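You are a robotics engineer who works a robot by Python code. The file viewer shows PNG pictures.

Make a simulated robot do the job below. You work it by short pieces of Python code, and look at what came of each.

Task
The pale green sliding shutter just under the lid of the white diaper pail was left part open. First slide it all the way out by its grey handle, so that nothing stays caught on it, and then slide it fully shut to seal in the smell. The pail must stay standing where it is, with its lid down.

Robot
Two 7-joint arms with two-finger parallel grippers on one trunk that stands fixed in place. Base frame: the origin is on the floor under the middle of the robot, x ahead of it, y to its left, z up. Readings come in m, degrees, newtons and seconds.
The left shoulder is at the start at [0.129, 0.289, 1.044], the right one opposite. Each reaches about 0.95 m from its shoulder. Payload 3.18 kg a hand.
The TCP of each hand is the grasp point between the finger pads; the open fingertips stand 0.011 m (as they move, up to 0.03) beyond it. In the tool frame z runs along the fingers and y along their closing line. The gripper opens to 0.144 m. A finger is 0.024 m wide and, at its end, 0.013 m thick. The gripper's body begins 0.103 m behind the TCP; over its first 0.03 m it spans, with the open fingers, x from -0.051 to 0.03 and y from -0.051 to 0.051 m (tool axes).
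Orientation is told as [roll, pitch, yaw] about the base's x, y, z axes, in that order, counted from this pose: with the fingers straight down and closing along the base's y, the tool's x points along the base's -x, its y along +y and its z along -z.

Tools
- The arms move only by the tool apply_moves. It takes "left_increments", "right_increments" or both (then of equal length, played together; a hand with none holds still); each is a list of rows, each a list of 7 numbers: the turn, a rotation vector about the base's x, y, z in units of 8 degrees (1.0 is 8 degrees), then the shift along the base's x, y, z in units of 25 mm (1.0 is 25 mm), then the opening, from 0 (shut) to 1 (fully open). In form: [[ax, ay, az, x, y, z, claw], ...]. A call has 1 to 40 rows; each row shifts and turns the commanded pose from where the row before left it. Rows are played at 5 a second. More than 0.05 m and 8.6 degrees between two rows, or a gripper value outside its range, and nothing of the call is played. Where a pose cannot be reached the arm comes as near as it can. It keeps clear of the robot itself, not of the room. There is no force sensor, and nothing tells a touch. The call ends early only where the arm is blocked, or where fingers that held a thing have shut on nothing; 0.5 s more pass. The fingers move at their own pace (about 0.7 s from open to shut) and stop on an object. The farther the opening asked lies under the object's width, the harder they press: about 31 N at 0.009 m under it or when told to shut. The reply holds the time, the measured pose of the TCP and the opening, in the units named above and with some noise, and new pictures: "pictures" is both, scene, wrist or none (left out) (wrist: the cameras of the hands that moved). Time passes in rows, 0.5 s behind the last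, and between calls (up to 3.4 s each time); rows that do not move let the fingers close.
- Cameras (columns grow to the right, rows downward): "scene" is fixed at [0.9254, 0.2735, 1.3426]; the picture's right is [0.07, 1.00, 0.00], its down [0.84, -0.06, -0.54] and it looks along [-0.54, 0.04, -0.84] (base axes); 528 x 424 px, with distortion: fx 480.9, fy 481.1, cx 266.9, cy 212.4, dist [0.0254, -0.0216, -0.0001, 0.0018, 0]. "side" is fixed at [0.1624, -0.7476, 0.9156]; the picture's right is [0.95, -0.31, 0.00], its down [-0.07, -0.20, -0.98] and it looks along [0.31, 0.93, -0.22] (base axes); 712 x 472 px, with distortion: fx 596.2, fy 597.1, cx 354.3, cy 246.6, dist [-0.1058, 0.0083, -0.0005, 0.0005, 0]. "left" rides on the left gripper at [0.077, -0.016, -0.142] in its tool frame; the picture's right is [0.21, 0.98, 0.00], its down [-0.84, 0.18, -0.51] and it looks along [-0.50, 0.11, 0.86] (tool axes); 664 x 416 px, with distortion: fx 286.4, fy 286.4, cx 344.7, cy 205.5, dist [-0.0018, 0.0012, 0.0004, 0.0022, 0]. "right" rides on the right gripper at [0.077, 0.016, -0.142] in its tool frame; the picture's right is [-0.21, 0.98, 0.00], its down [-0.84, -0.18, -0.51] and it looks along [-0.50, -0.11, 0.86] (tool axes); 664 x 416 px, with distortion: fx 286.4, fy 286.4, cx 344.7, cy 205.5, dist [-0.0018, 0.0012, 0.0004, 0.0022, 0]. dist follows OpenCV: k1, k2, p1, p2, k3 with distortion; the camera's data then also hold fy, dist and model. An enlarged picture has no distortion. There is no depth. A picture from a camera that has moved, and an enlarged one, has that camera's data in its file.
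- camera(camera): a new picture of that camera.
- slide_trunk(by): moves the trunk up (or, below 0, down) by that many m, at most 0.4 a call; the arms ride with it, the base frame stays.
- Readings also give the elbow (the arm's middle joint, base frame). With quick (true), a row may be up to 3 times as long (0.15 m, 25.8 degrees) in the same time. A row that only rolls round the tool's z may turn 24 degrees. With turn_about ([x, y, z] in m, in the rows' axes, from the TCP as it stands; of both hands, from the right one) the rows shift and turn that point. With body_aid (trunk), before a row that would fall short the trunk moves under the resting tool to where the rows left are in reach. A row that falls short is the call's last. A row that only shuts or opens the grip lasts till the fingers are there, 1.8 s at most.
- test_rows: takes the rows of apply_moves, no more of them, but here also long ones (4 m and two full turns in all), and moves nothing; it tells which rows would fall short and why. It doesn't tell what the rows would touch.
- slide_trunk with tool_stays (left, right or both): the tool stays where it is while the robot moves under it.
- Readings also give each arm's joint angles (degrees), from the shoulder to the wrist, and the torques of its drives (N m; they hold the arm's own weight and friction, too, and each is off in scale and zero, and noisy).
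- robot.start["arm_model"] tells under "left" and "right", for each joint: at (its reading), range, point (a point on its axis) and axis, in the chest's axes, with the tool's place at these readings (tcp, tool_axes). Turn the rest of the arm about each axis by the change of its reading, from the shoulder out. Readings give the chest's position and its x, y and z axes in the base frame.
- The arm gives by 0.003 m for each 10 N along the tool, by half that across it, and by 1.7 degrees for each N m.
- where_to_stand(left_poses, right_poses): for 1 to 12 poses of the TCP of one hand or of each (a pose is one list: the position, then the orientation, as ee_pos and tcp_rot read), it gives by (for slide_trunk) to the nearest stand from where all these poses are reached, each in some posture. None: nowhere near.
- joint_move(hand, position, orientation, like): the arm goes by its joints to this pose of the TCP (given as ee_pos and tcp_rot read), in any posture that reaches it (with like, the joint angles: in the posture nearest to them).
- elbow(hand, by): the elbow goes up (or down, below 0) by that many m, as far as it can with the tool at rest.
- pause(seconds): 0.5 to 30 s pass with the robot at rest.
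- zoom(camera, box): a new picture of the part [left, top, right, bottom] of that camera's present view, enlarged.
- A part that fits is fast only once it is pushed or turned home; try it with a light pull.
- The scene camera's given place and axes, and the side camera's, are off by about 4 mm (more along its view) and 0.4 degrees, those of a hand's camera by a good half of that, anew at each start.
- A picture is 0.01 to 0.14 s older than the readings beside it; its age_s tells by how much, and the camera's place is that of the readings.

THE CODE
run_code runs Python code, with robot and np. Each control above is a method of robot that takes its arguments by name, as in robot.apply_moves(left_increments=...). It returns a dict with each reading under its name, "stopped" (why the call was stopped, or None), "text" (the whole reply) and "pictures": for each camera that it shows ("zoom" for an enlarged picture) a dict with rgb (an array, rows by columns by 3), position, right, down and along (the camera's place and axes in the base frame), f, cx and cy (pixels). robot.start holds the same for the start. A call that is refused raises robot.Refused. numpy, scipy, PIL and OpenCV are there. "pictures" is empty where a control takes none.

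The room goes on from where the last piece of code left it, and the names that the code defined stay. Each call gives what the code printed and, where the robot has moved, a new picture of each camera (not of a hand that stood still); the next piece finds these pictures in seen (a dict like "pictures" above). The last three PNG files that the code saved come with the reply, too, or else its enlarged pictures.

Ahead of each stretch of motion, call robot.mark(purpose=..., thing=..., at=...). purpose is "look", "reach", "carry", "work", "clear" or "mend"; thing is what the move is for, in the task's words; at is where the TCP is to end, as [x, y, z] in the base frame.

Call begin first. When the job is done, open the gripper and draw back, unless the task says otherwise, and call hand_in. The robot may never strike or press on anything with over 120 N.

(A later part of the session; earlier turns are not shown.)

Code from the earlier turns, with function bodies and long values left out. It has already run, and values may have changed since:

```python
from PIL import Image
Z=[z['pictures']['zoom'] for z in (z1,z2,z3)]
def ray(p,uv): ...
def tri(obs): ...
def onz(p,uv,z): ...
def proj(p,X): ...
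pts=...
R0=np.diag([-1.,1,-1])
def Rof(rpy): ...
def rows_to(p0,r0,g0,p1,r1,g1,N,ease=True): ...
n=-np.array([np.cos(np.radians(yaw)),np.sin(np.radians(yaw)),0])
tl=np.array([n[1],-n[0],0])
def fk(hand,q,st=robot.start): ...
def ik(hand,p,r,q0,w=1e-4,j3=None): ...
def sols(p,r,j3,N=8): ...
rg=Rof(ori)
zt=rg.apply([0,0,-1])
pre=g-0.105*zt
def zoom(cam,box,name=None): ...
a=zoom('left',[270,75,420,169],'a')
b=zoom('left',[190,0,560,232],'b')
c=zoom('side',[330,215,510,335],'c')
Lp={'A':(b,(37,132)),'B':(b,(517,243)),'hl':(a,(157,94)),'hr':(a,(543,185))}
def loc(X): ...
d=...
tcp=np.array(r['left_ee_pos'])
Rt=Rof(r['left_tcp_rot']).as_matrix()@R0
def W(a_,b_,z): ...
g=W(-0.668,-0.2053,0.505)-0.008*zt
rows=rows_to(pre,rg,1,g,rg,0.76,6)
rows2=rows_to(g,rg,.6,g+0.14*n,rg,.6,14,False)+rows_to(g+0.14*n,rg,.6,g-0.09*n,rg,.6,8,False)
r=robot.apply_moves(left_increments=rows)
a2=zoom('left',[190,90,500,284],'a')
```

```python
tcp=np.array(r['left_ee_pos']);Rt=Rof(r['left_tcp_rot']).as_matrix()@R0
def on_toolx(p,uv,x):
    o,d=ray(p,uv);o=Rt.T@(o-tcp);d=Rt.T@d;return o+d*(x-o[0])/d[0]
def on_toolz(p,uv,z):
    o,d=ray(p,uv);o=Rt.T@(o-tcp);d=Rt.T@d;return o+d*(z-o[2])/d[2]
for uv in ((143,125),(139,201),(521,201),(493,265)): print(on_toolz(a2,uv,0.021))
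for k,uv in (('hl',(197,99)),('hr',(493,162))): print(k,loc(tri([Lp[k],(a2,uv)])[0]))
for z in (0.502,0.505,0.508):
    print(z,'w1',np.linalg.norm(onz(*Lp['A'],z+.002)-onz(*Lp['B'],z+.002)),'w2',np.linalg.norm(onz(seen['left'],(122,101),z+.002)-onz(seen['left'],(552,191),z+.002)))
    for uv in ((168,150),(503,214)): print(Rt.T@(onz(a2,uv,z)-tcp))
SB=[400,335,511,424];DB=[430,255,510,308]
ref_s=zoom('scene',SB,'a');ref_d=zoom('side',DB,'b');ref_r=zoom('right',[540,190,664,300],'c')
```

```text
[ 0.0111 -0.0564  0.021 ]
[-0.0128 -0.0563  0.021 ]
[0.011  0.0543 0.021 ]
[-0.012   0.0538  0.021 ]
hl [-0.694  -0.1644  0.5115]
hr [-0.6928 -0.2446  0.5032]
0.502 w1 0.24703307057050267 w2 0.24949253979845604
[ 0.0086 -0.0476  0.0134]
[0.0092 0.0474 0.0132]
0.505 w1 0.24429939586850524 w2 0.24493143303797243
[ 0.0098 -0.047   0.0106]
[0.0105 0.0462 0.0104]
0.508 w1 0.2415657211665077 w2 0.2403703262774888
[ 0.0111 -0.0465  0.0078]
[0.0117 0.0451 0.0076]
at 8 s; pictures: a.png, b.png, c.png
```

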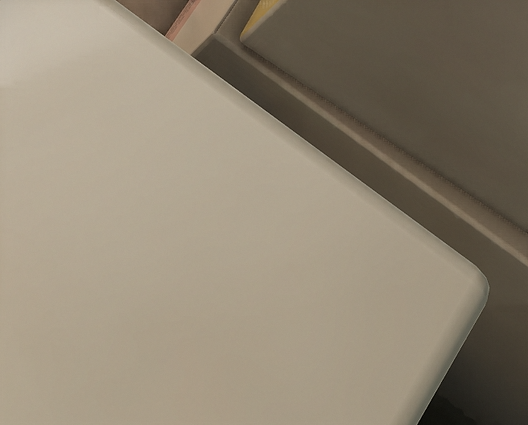

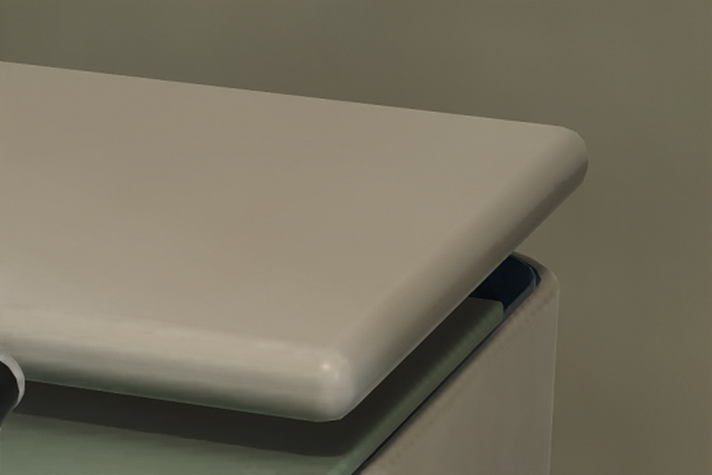

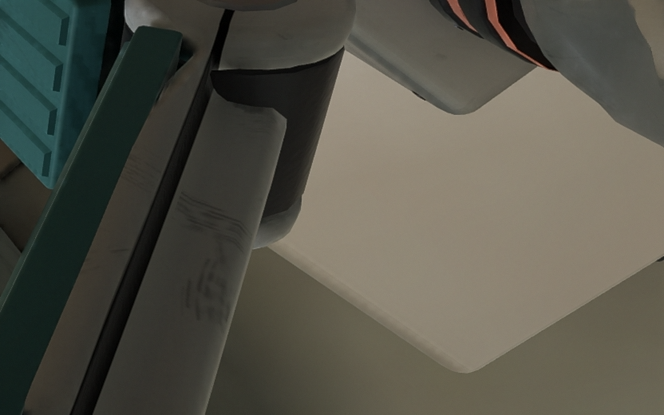

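```python
from scipy.ndimage import map_coordinates,gaussian_filter,gaussian_filter1d
def on_tl(p,uv,t):
    o,d=ray(p,uv);return o+d*(t-o@tl)/(d@tl)
print('shutter front',loc(on_tl(Z[1],(486,314),-0.3235)),'rear',loc(on_tl(ref_d,(501,303),-0.3235)),'body back',loc(on_tl(ref_d,(557,285),-0.331)))
def edge_off(p,e0,e1,R=70):
    im=gaussian_filter(p['rgb'].astype(float).mean(2),0.8);e0=np.array(e0,float);e1=np.array(e1,float)
    d=(e1-e0)/np.linalg.norm(e1-e0);m=np.array([d[1],-d[0]]);s=np.arange(-R,15,0.25)
    pr=np.mean([map_coordinates(im,[(e0+(e1-e0)*t)[1]+s*m[1],(e0+(e1-e0)*t)[0]+s*m[0]],order=1,mode='nearest') for t in np.linspace(0,1,30)],0)
    k=np.argmin(gaussian_filter1d(pr,3,order=1));return loc(onz(p,(e0+e1)/2+s[k]*m,0.535))
def pail(p): return np.array([edge_off(p,(470,337),(440,388))[0],edge_off(p,(260,106),(380,194),40)[1]])
p0=pail(ref_s);print(p0,pail(zoom('scene',SB))-p0)
def torque_force(r,ref=None):
    q=np.array(r['left_joint angles']);J=np.zeros((3,7));x0=fk('left',q,r)[0]
    for i in range(7):
        dq=q.copy();dq[i]+=.01;J[:,i]=(fk('left',dq,r)[0]-x0)/np.radians(.01)
    return np.linalg.lstsq(J.T,np.array(r['left_joint torques']),rcond=None)[0]
def report(r):
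    print('tcp',loc(np.array(r['left_ee_pos'])),'rot',r['left_tcp_rot'],'w',r['left_gripper_width'],'tq',r['left_joint torques'],'pail mm',((pail(zoom('scene',SB))-p0)*1000).round(2),r['stopped'])
sd=np.radians(45.25);ns=-np.array([np.cos(sd),np.sin(sd),0])
G=0.083/0.144
def slide(steps): return robot.apply_moves(left_increments=[[0,0,0,*(ns*s/0.025),G] for s in steps])
robot.mark(purpose='reach',thing='grey handle of the shutter',at=g.tolist())
r=robot.apply_moves(left_increments=[[0,0,0,0,0,0,G]]);report(r)
if 0.087<r['left_gripper_width']<0.096:
    robot.mark(purpose='work',thing='sliding shutter, out by its grey handle',at=(g+0.03*ns).tolist())
    r=slide([0.004,0.007,0.008,0.007,0.004]);report(r)
_=zoom('side',[330,235,510,355],'a');_=zoom('left',[190,90,500,284],'b')
```

```text
shutter front [-0.6832 -0.3235  0.5157] rear [-0.9239 -0.3235  0.5165] body back [-0.9556 -0.331   0.5141]
[-1.0203 -0.0904] [0. 0.]
tcp [-0.6668 -0.2048  0.5132] rot [-0.2, 12.1, -134.7] w 0.0905 tq [20.86, 3.87, 2.77, 6.89, -1.11, 0.53, -0.12] pail mm [0.07 0.  ] None
tcp [-0.6368 -0.204   0.5133] rot [-0.3, 11.8, -134.8] w 0.0905 tq [21.06, 2.03, 2.97, 8.84, -0.31, -0.19, -0.14] pail mm [0.14 0.  ] None
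at 11 s; pictures: scene, left, side, a.png, b.png
```

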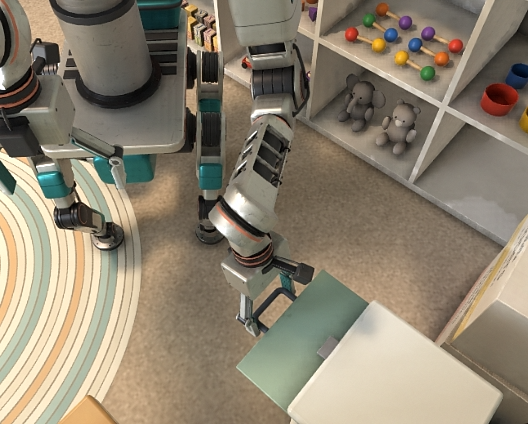

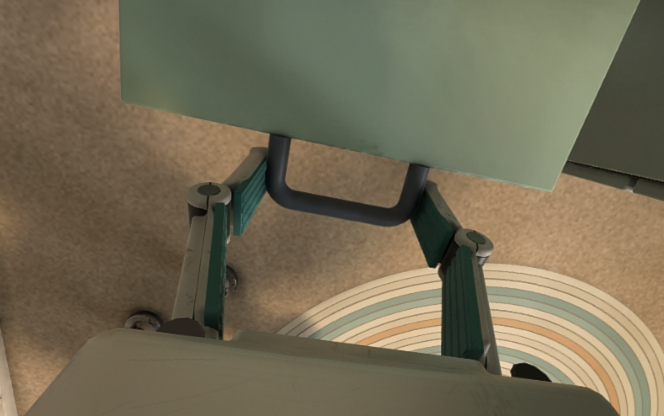

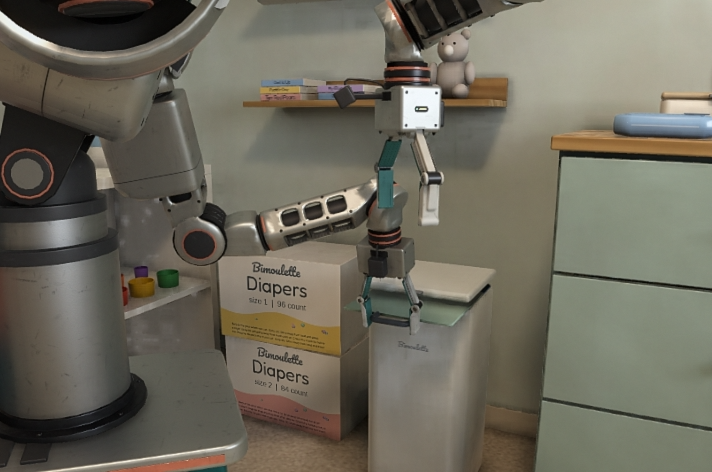

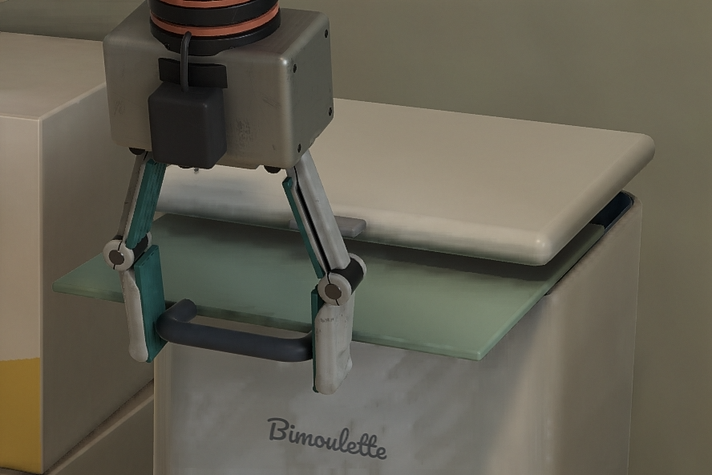

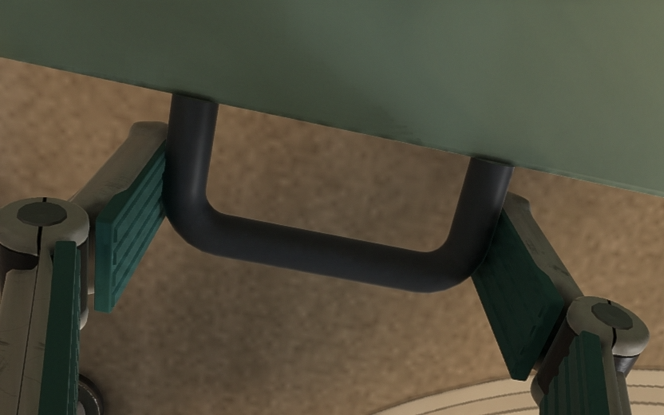

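```python
out=0.03
def slip():
    p=zoom('left',[190,90,500,284]);im=p['rgb'].astype(float);gr=im[...,1]-im[...,0]
    ys=[]
    for x in range(260,440,10):
        col=gaussian_filter1d(gr[:215,x-2:x+3].mean(1),2,order=1);ys.append(np.argmin(col))
    return np.mean(ys)
s0=slip();print(s0)
robot.mark(purpose='work',thing='sliding shutter, all the way out by its grey handle',at=(g+0.10*ns).tolist())
while out<0.125:
    r=slide([0.005,0.005]);out+=0.01
    d=(pail(zoom('scene',SB))-p0)*1000;lag=(g+out*ns-np.array(r['left_ee_pos']))@ns*1000;sl=slip()-s0
    print(round(out,3),'pail',d.round(2),'lag',round(lag,1),'slip px',round(sl,1),r['left_tcp_rot'],r['left_gripper_width'],r['left_joint torques'],r['stopped'])
    if abs(d).max()>0.8 or lag>2.2 or abs(sl)>4 or r['stopped']:break
print(r['text'])
_=zoom('side',[310,235,510,368],'a');_=zoom('left',[190,90,500,284],'b');_=zoom('side',DB,'c')
```

```text
129.55555555555554
0.04 pail [0.29 0.  ] lag 0.2 slip px 0.0 [-0.1, 12.0, -134.6] 0.0905 [19.32, 2.02, 3.07, 8.27, -0.21, -0.09, -0.17] None
0.05 pail [0.29 0.  ] lag -0.1 slip px -0.3 [0.0, 12.0, -134.5] 0.0905 [20.8, 3.65, 2.8, 7.95, -1.09, 0.47, -0.21] None
0.06 pail [0.29 0.  ] lag 0.9 slip px -0.6 [0.0, 12.0, -134.5] 0.0905 [18.6, 1.93, 3.22, 7.7, -0.45, 0.05, -0.23] None
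0.07 pail [ 0.36 -0.1 ] lag 1.5 slip px -0.4 [-0.1, 12.1, -134.5] 0.0905 [20.5, 0.44, 2.89, 8.85, -0.01, -0.26, -0.27] None
0.08 pail [ 0.43 -0.1 ] lag -0.3 slip px -1.2 [0.1, 11.8, -134.5] 0.0905 [18.77, 2.47, 2.86, 7.89, -0.93, 0.35, -0.35] None
0.09 pail [ 0.5 -0.1] lag 0.8 slip px -1.5 [0.0, 11.8, -134.5] 0.0905 [17.2, 1.08, 3.71, 7.46, -0.47, 0.01, -0.25] None
0.1 pail [ 0.5 -0.1] lag -0.3 slip px -1.4 [0.2, 11.8, -134.5] 0.0905 [15.72, 2.15, 3.31, 7.31, -0.74, 0.03, -0.25] None
0.11 pail [ 0.5 -0.1] lag -0.8 slip px -1.2 [0.1, 11.8, -134.5] 0.0905 [18.27, 0.52, 1.58, 6.52, -0.83, 0.66, -0.3] None
0.12 pail [ 0.5 -0.1] lag -0.2 slip px -1.2 [-0.1, 11.9, -134.5] 0.0905 [17.63, 0.88, 2.26, 7.69, -0.63, 0.29, -0.36] None
0.13 pail [5.69 0.67] lag 4.0 slip px -1.6 [-0.2, 12.3, -134.5] 0.0905 [14.58, -3.42, 0.13, 9.18, 1.06, 1.74, -0.17] None
time: 20.5
left_ee_pos: [0.525, 0.2412, 0.5101]
left_tcp_rot: [-0.2, 12.3, -134.5]
left_gripper_width: 0.0905
left_joint angles: [26.6, 8.5, -21.3, 106.7, 131.8, 128.9, 20.0]
left_joint torques: [14.58, -3.42, 0.13, 9.18, 1.06, 1.74, -0.17]
left_elbow: [0.1847, 0.3321, 0.6861]
right_ee_pos: [0.4958, 0.0194, 0.7815]
right_tcp_rot: [0.0, 0.1, -0.1]
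right_gripper_width: 0.1434
right_joint angles: [117.4, 9.2, -96.6, 104.5, -117.5, 100.1, -115.9]
right_joint torques: [22.5, 2.08, 10.79, -1.63, -0.46, 0.28, -0.02]
right_elbow: [0.4912, -0.3192, 1.0697]
left joints allow a turn about the tool's z of: [230.0, -80.0]
trunk travel left (down, up): [-0.13, 0.239]
chest position: [0.111, 0.0003, 1.0507]
chest axes: [[0.9241, -0.0001, -0.382], [0.0, 1.0, -0.0004], [0.382, 0.0004, 0.9241]]
at 21 s; pictures: scene, left, side, a.png, b.png, c.png
```

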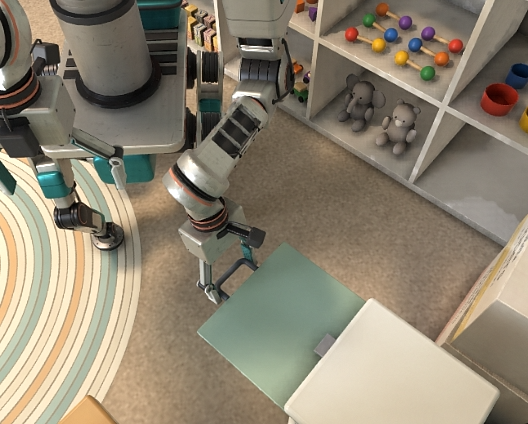

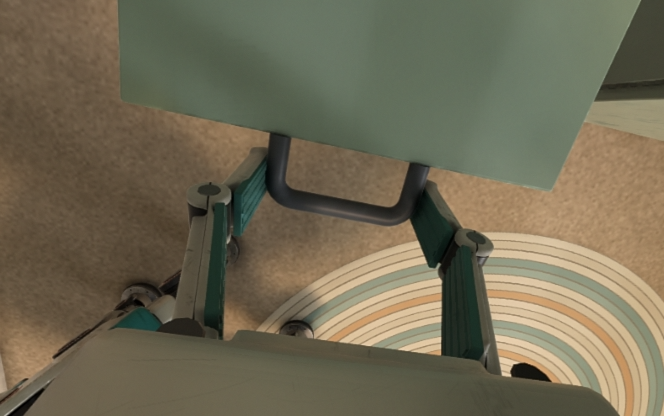

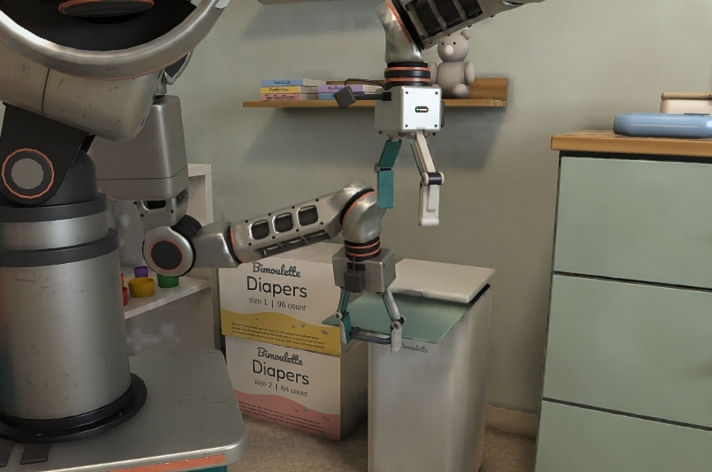

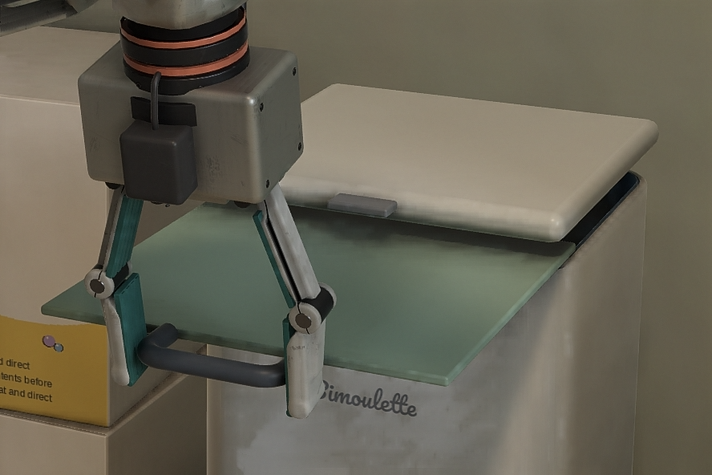

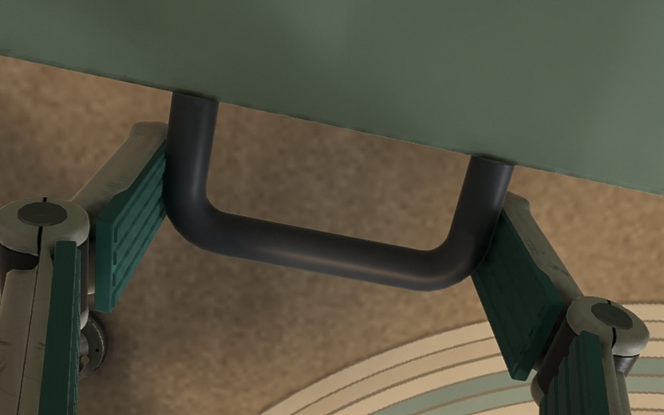

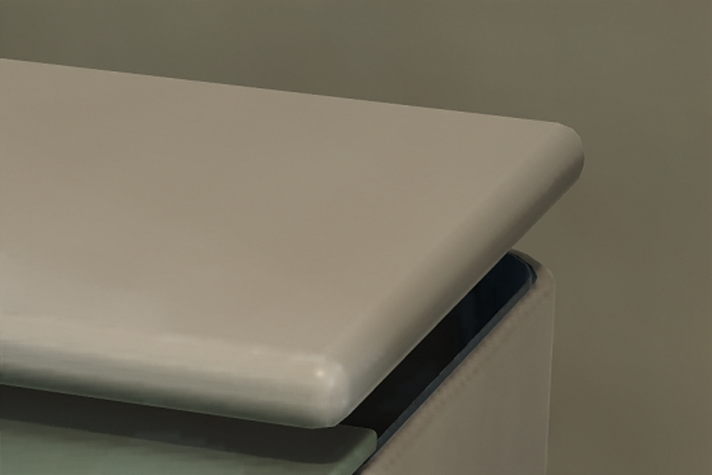

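```python
robot.mark(purpose='work',thing='sliding shutter, fully shut',at=(g-0.082*ns).tolist())
t=np.linspace(0,1,15);s=3*t**2-2*t**3
r=slide(-np.diff(s)*(out+0.070));out=-0.070
report(r);print('lag',(g+out*ns-np.array(r['left_ee_pos']))@ns*1000)
_=zoom('side',[355,245,505,345],'a');_=zoom('left',[90,30,664,390],'b');_=zoom('right',[540,90,664,200],'c')
```

```text
tcp [-0.7367 -0.207   0.5128] rot [0.0, 11.8, -134.3] w 0.0905 tq [25.33, 4.14, 1.71, 8.43, -0.76, 0.11, -0.31] pail mm [1.72 0.19] None
lag 0.38898527817552053
at 24 s; pictures: scene, left, side, a.png, b.png, c.png
```

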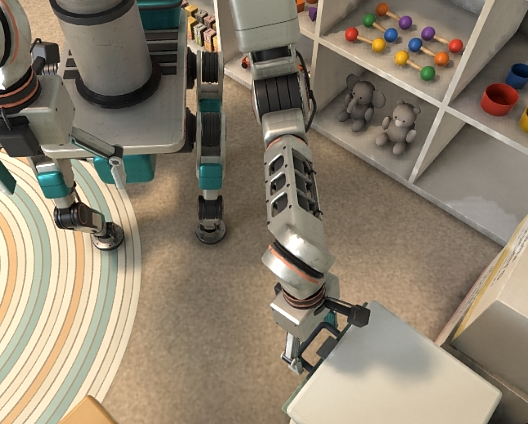

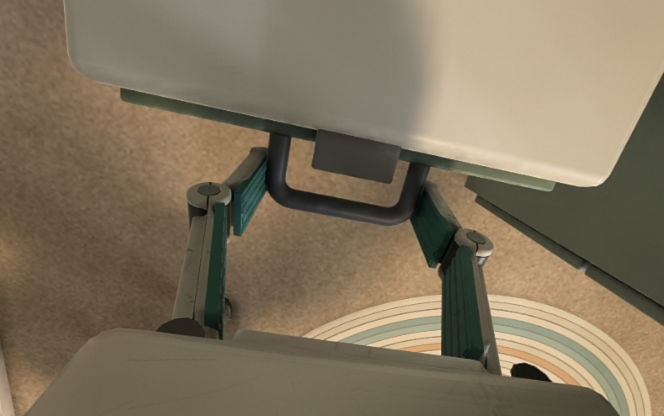

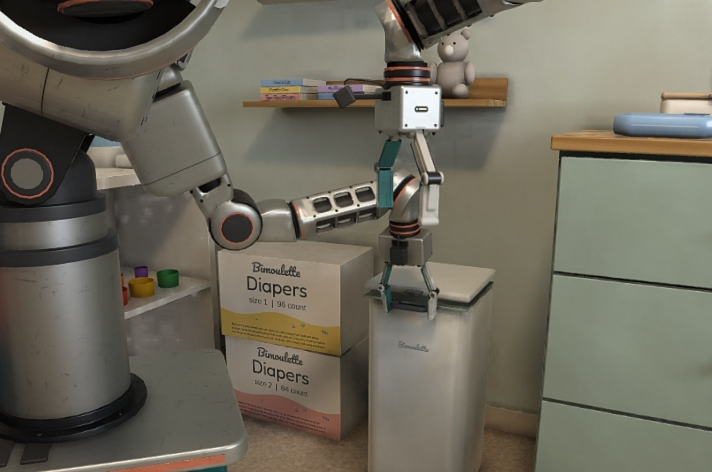

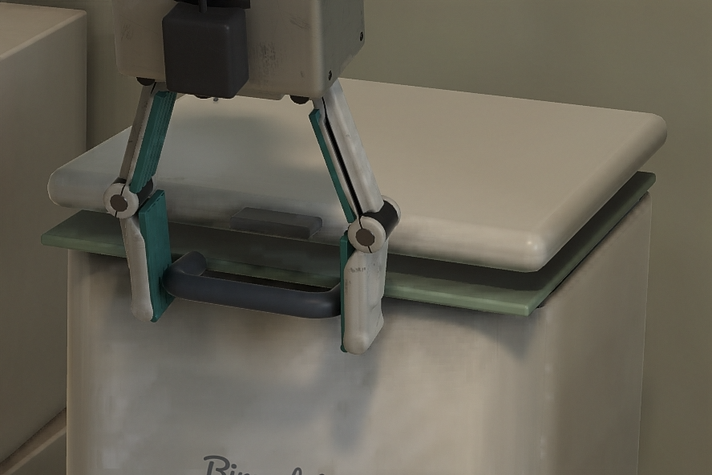

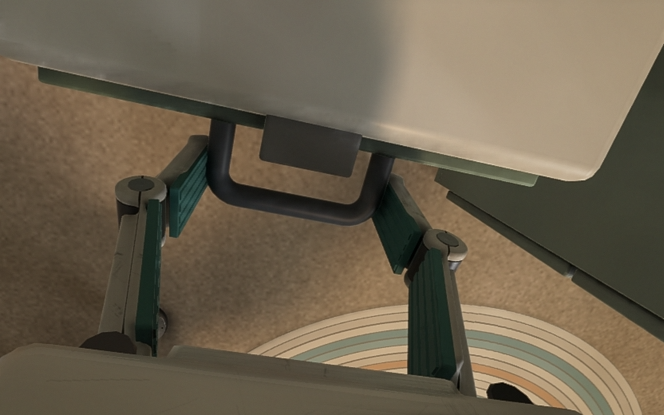

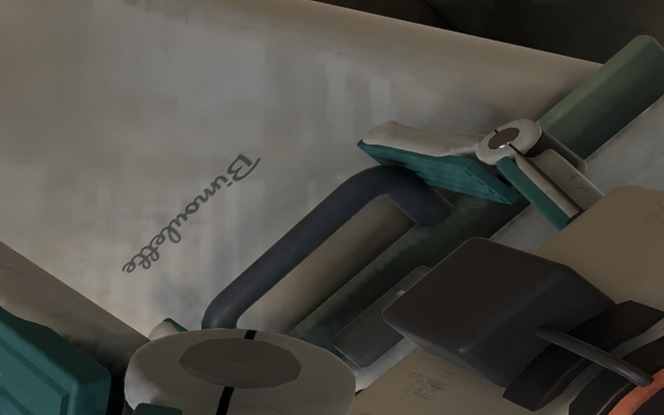

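```python
def tabpos():
    p=zoom('left',[300,130,410,199+10]);im=p['rgb'].astype(float);return p
p1=pail(zoom('scene',SB))
for stp in (0.007,0.003,0.003,0.003,0.003):
    r=slide([-stp]);out-=stp
    d=(pail(zoom('scene',SB))-p1)*1000;lag=(g+out*ns-np.array(r['left_ee_pos']))@ns*1000
    print(round(out,3),'pail',d.round(2),'lag',round(lag,1),r['left_tcp_rot'],r['left_gripper_width'],r['left_joint torques'],r['stopped'])
    if abs(d).max()>0.9 or lag<-2.5 or r['stopped']:break
_=zoom('side',[355,245,505,345],'a');_=zoom('left',[90,30,664,390],'b');_=zoom('right',[540,90,664,200],'c')
```

```text
-0.077 pail [0. 0.] lag -0.7 [0.0, 11.9, -134.3] 0.0905 [26.03, 3.0, 1.54, 8.74, -0.26, -0.06, -0.31] None
-0.08 pail [0. 0.] lag -0.6 [-0.1, 11.9, -134.3] 0.0905 [25.98, 4.08, 2.3, 8.67, -0.17, -0.46, -0.33] None
-0.083 pail [0. 0.] lag -3.6 [-0.2, 11.7, -134.3] 0.0905 [28.26, 6.93, 3.61, 9.11, -1.04, -1.7, -0.43] None
at 25 s; pictures: scene, left, side, a.png, b.png, c.png
```

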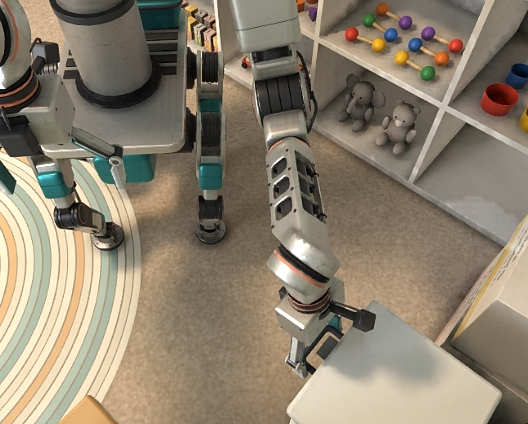

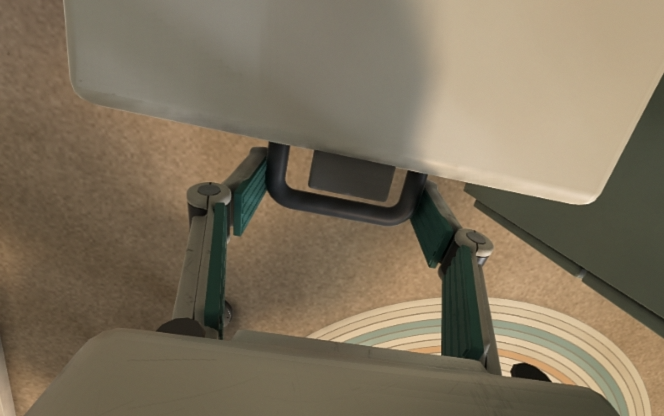

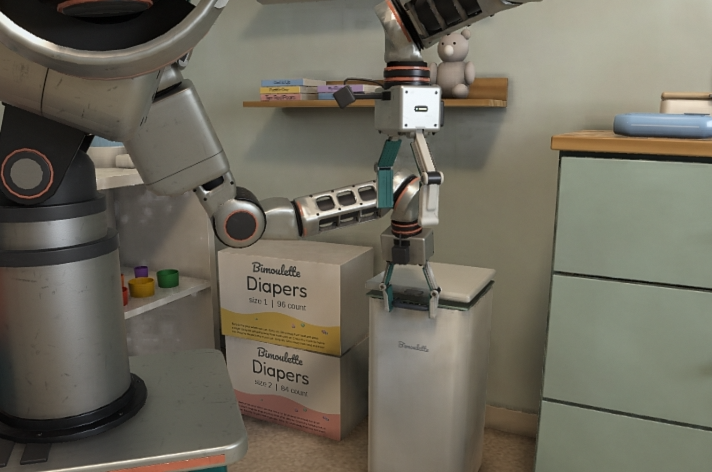

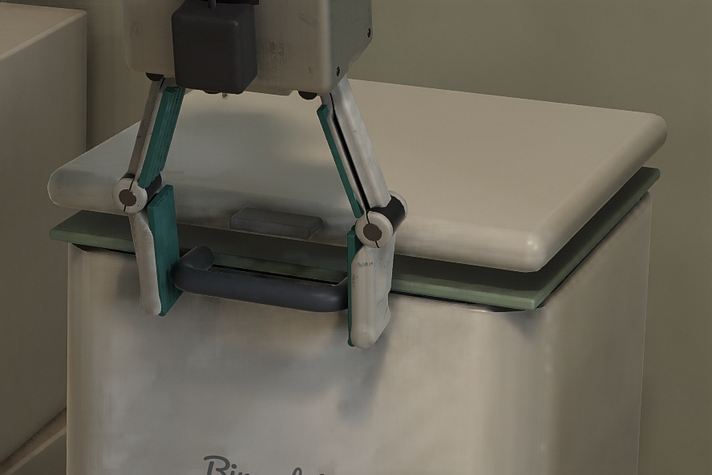

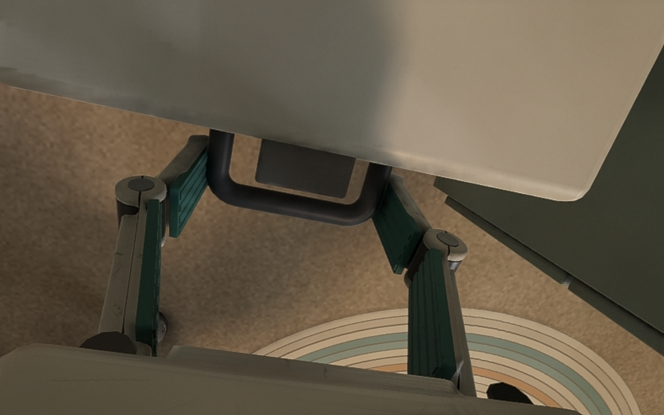

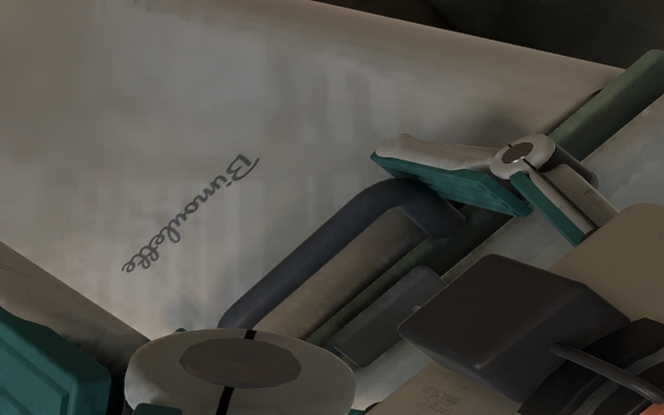

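```python
HB=[290,135,420,217+10]
h0=zoom('left',HB)
r=slide([-0.003]);out-=0.003
d=(pail(zoom('scene',SB))-p1)*1000;lag=(g+out*ns-np.array(r['left_ee_pos']))@ns*1000
print(round(out,3),'pail',d.round(2),'lag',round(lag,1),r['left_tcp_rot'],r['left_gripper_width'],r['left_joint torques'],r['stopped'])
h1=zoom('left',HB)
Image.fromarray(np.vstack([h0['rgb'],h1['rgb']])).save('a.png')
for h in (h0,h1):
    im=h['rgb'].astype(float)[...,0];o=[]
    for x in range(180,420,20):
        gcol=gaussian_filter1d(im[:,x-2:x+3].mean(1),1.5,order=1);k=200+np.argmax(gcol[200:330]);k2=k+np.argmin(gcol[k:k+60]);o.append((k,k2))
    print(np.mean(o,0),h['f'])
_=zoom('side',[355,245,505,345],'b')
```

```text
-0.086 pail [-3.73  0.19] lag -2.2 [-0.2, 11.7, -134.3] 0.0905 [25.45, 7.1, 3.91, 8.04, -1.43, -1.87, -0.35] None
[270.1667 288.6667] 1290.9
[269.5833 289.1667] 1290.9
at 26 s; pictures: scene, side, a.png, b.png
```

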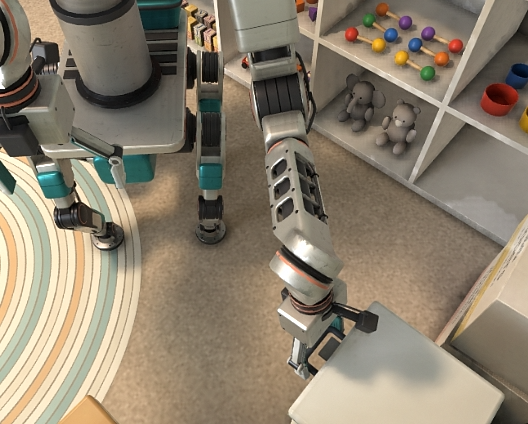

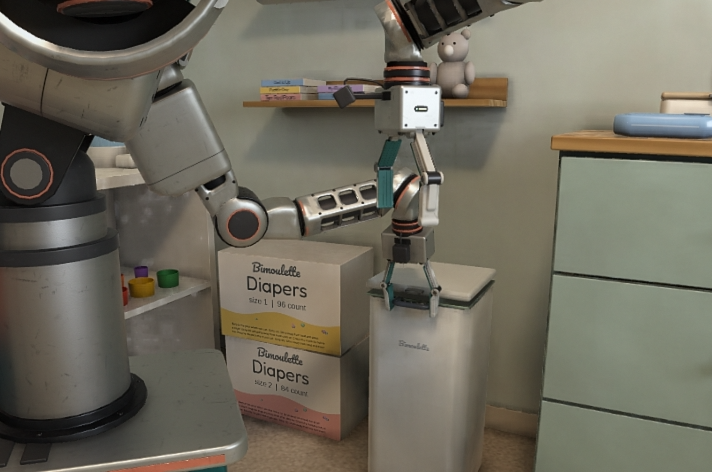

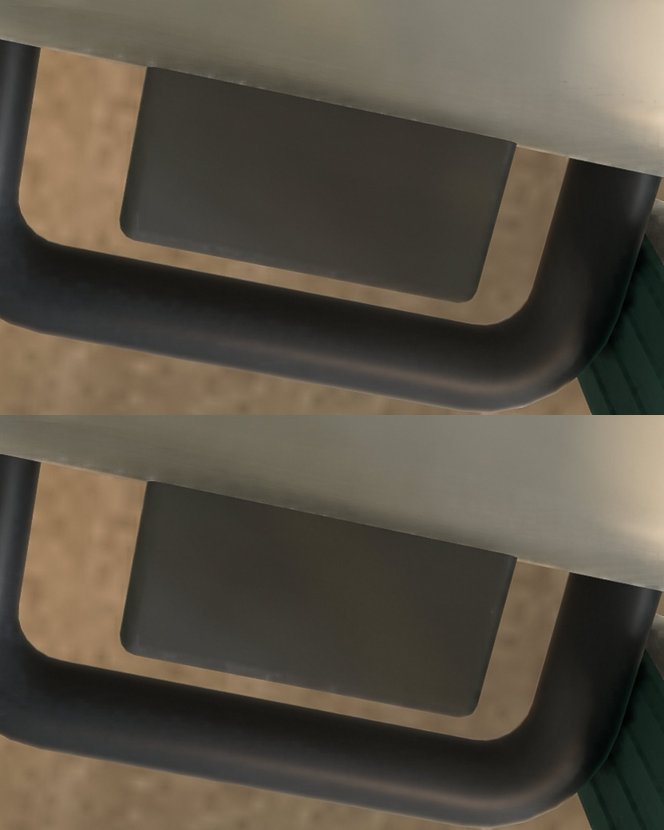

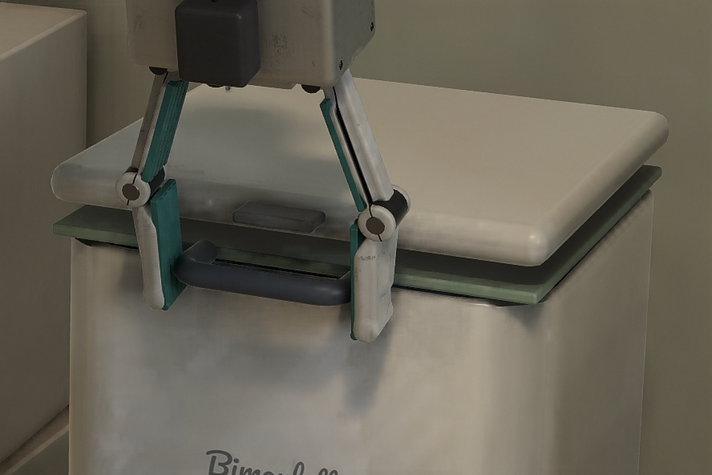

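```python
robot.mark(purpose='clear',thing='grey handle of the shutter',at=(g-0.081*ns).tolist())
r=slide([0.005]);out+=0.005;report(r)
e1=zoom('side',[395,270,505,343],'a');e2=zoom('right',[555,105,664,178],'b');e3=zoom('scene',[270,290,400,424],'c')
```

```text
tcp [-0.7457 -0.2076  0.5126] rot [-0.2, 11.7, -134.3] w 0.0905 tq [27.8, 4.52, 2.51, 9.28, -0.79, -1.45, -0.36] pail mm [1.22 0.19] None
at 27 s; pictures: scene, side, a.png, b.png, c.png
```

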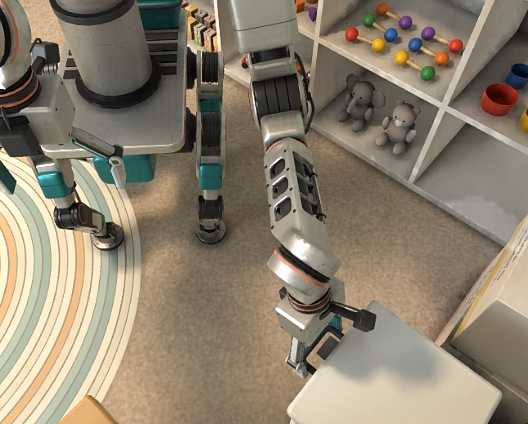

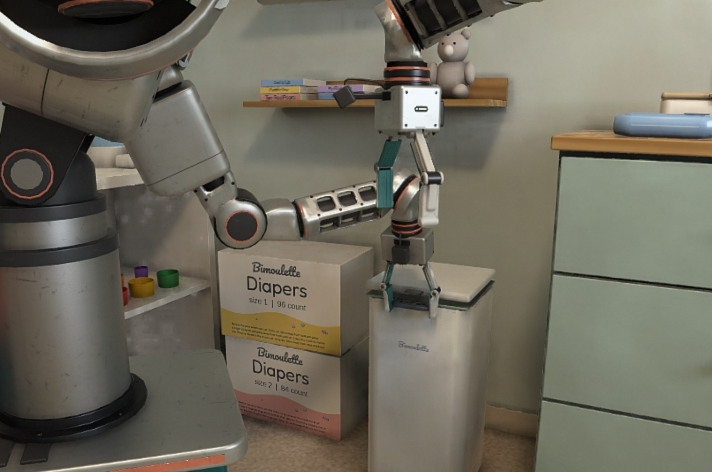

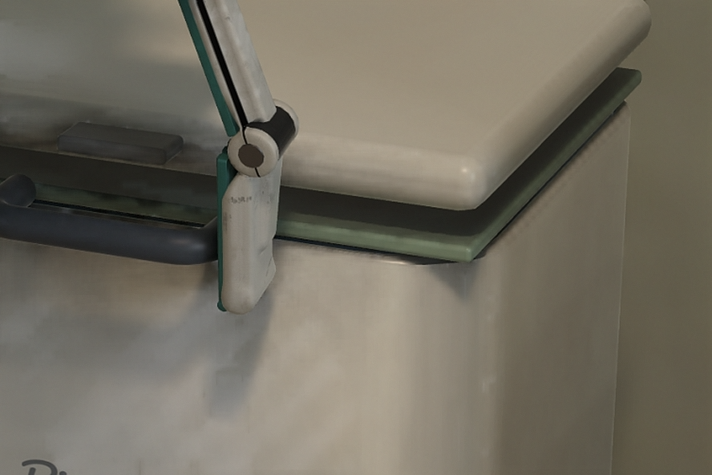

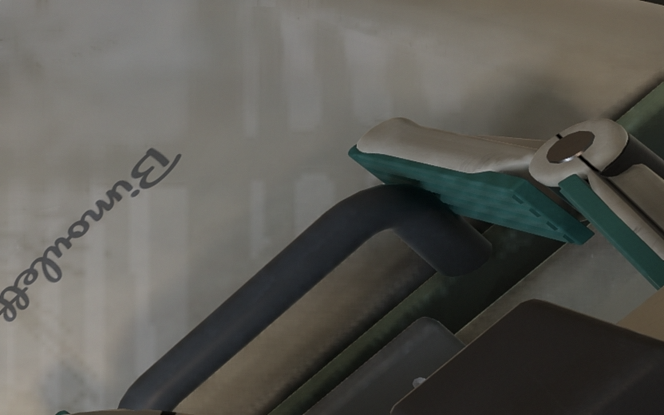

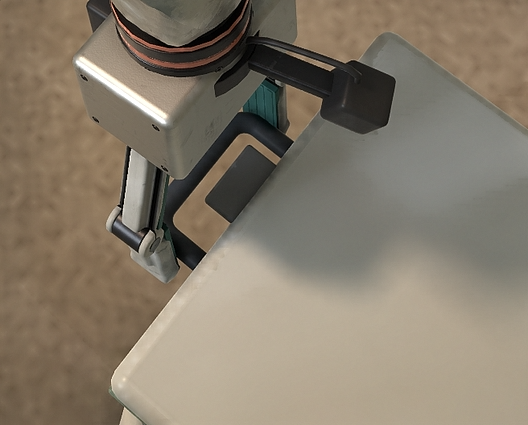

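```python
cur=g+out*ns;end=cur+0.09*ns+np.array([0,0,0.10])
robot.mark(purpose='clear',thing='grey handle of the shutter',at=end.tolist())
rows=[[0,0,0,0,0,0,0.8]]+rows_to(cur,rg,0.8,end,rg,1.0,7)
print(robot.test_rows(left_increments=rows)['text'])
r=robot.apply_moves(left_increments=rows);report(r)
f1=zoom('side',[395,270,505,343],'a');f2=zoom('side',[355,245,505,345],'b');f3=zoom('scene',[270,290,400,424],'c')
```

```text
every row is in reach
tcp [-0.659  -0.2067  0.6121] rot [0.2, 12.0, -134.6] w 0.1418 tq [21.97, 5.5, 4.42, 7.06, -0.67, 0.17, -0.28] pail mm [1.87 0.1 ] None
at 29 s; pictures: scene, left, side, a.png, b.png, c.png
```

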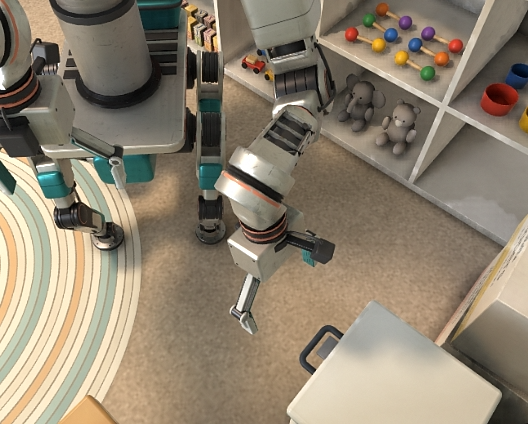

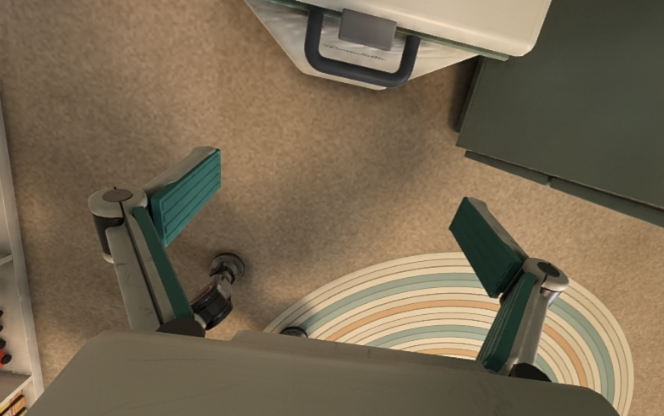

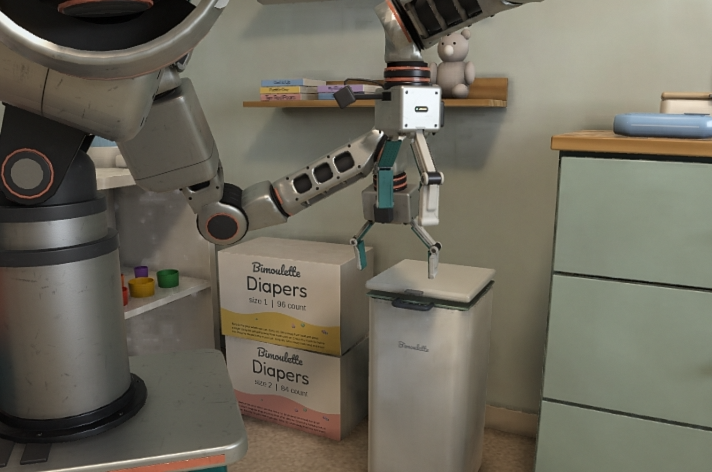

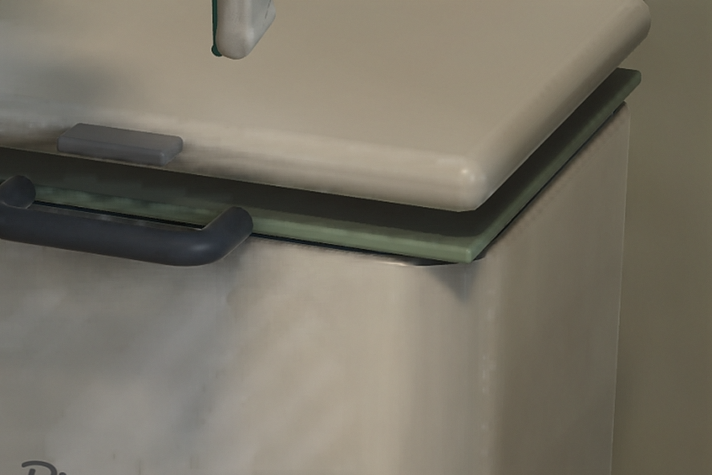

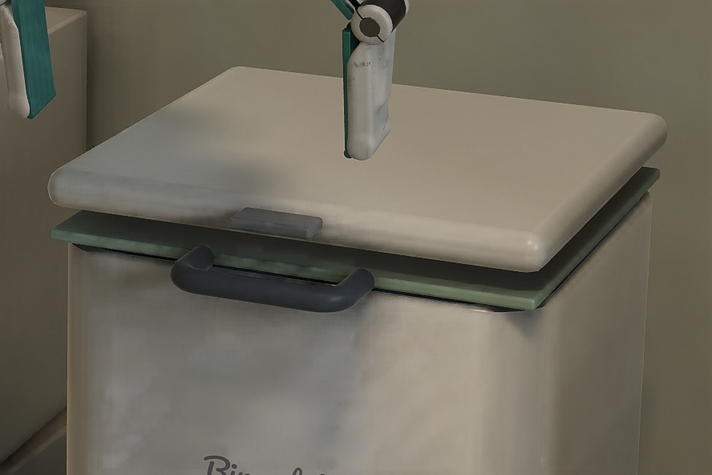

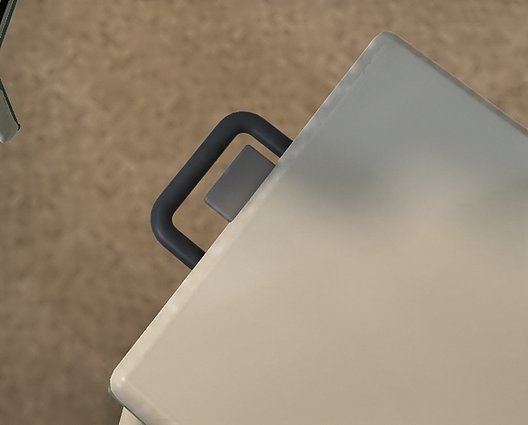

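Request:
hand_in()

```text
Handed in.
```

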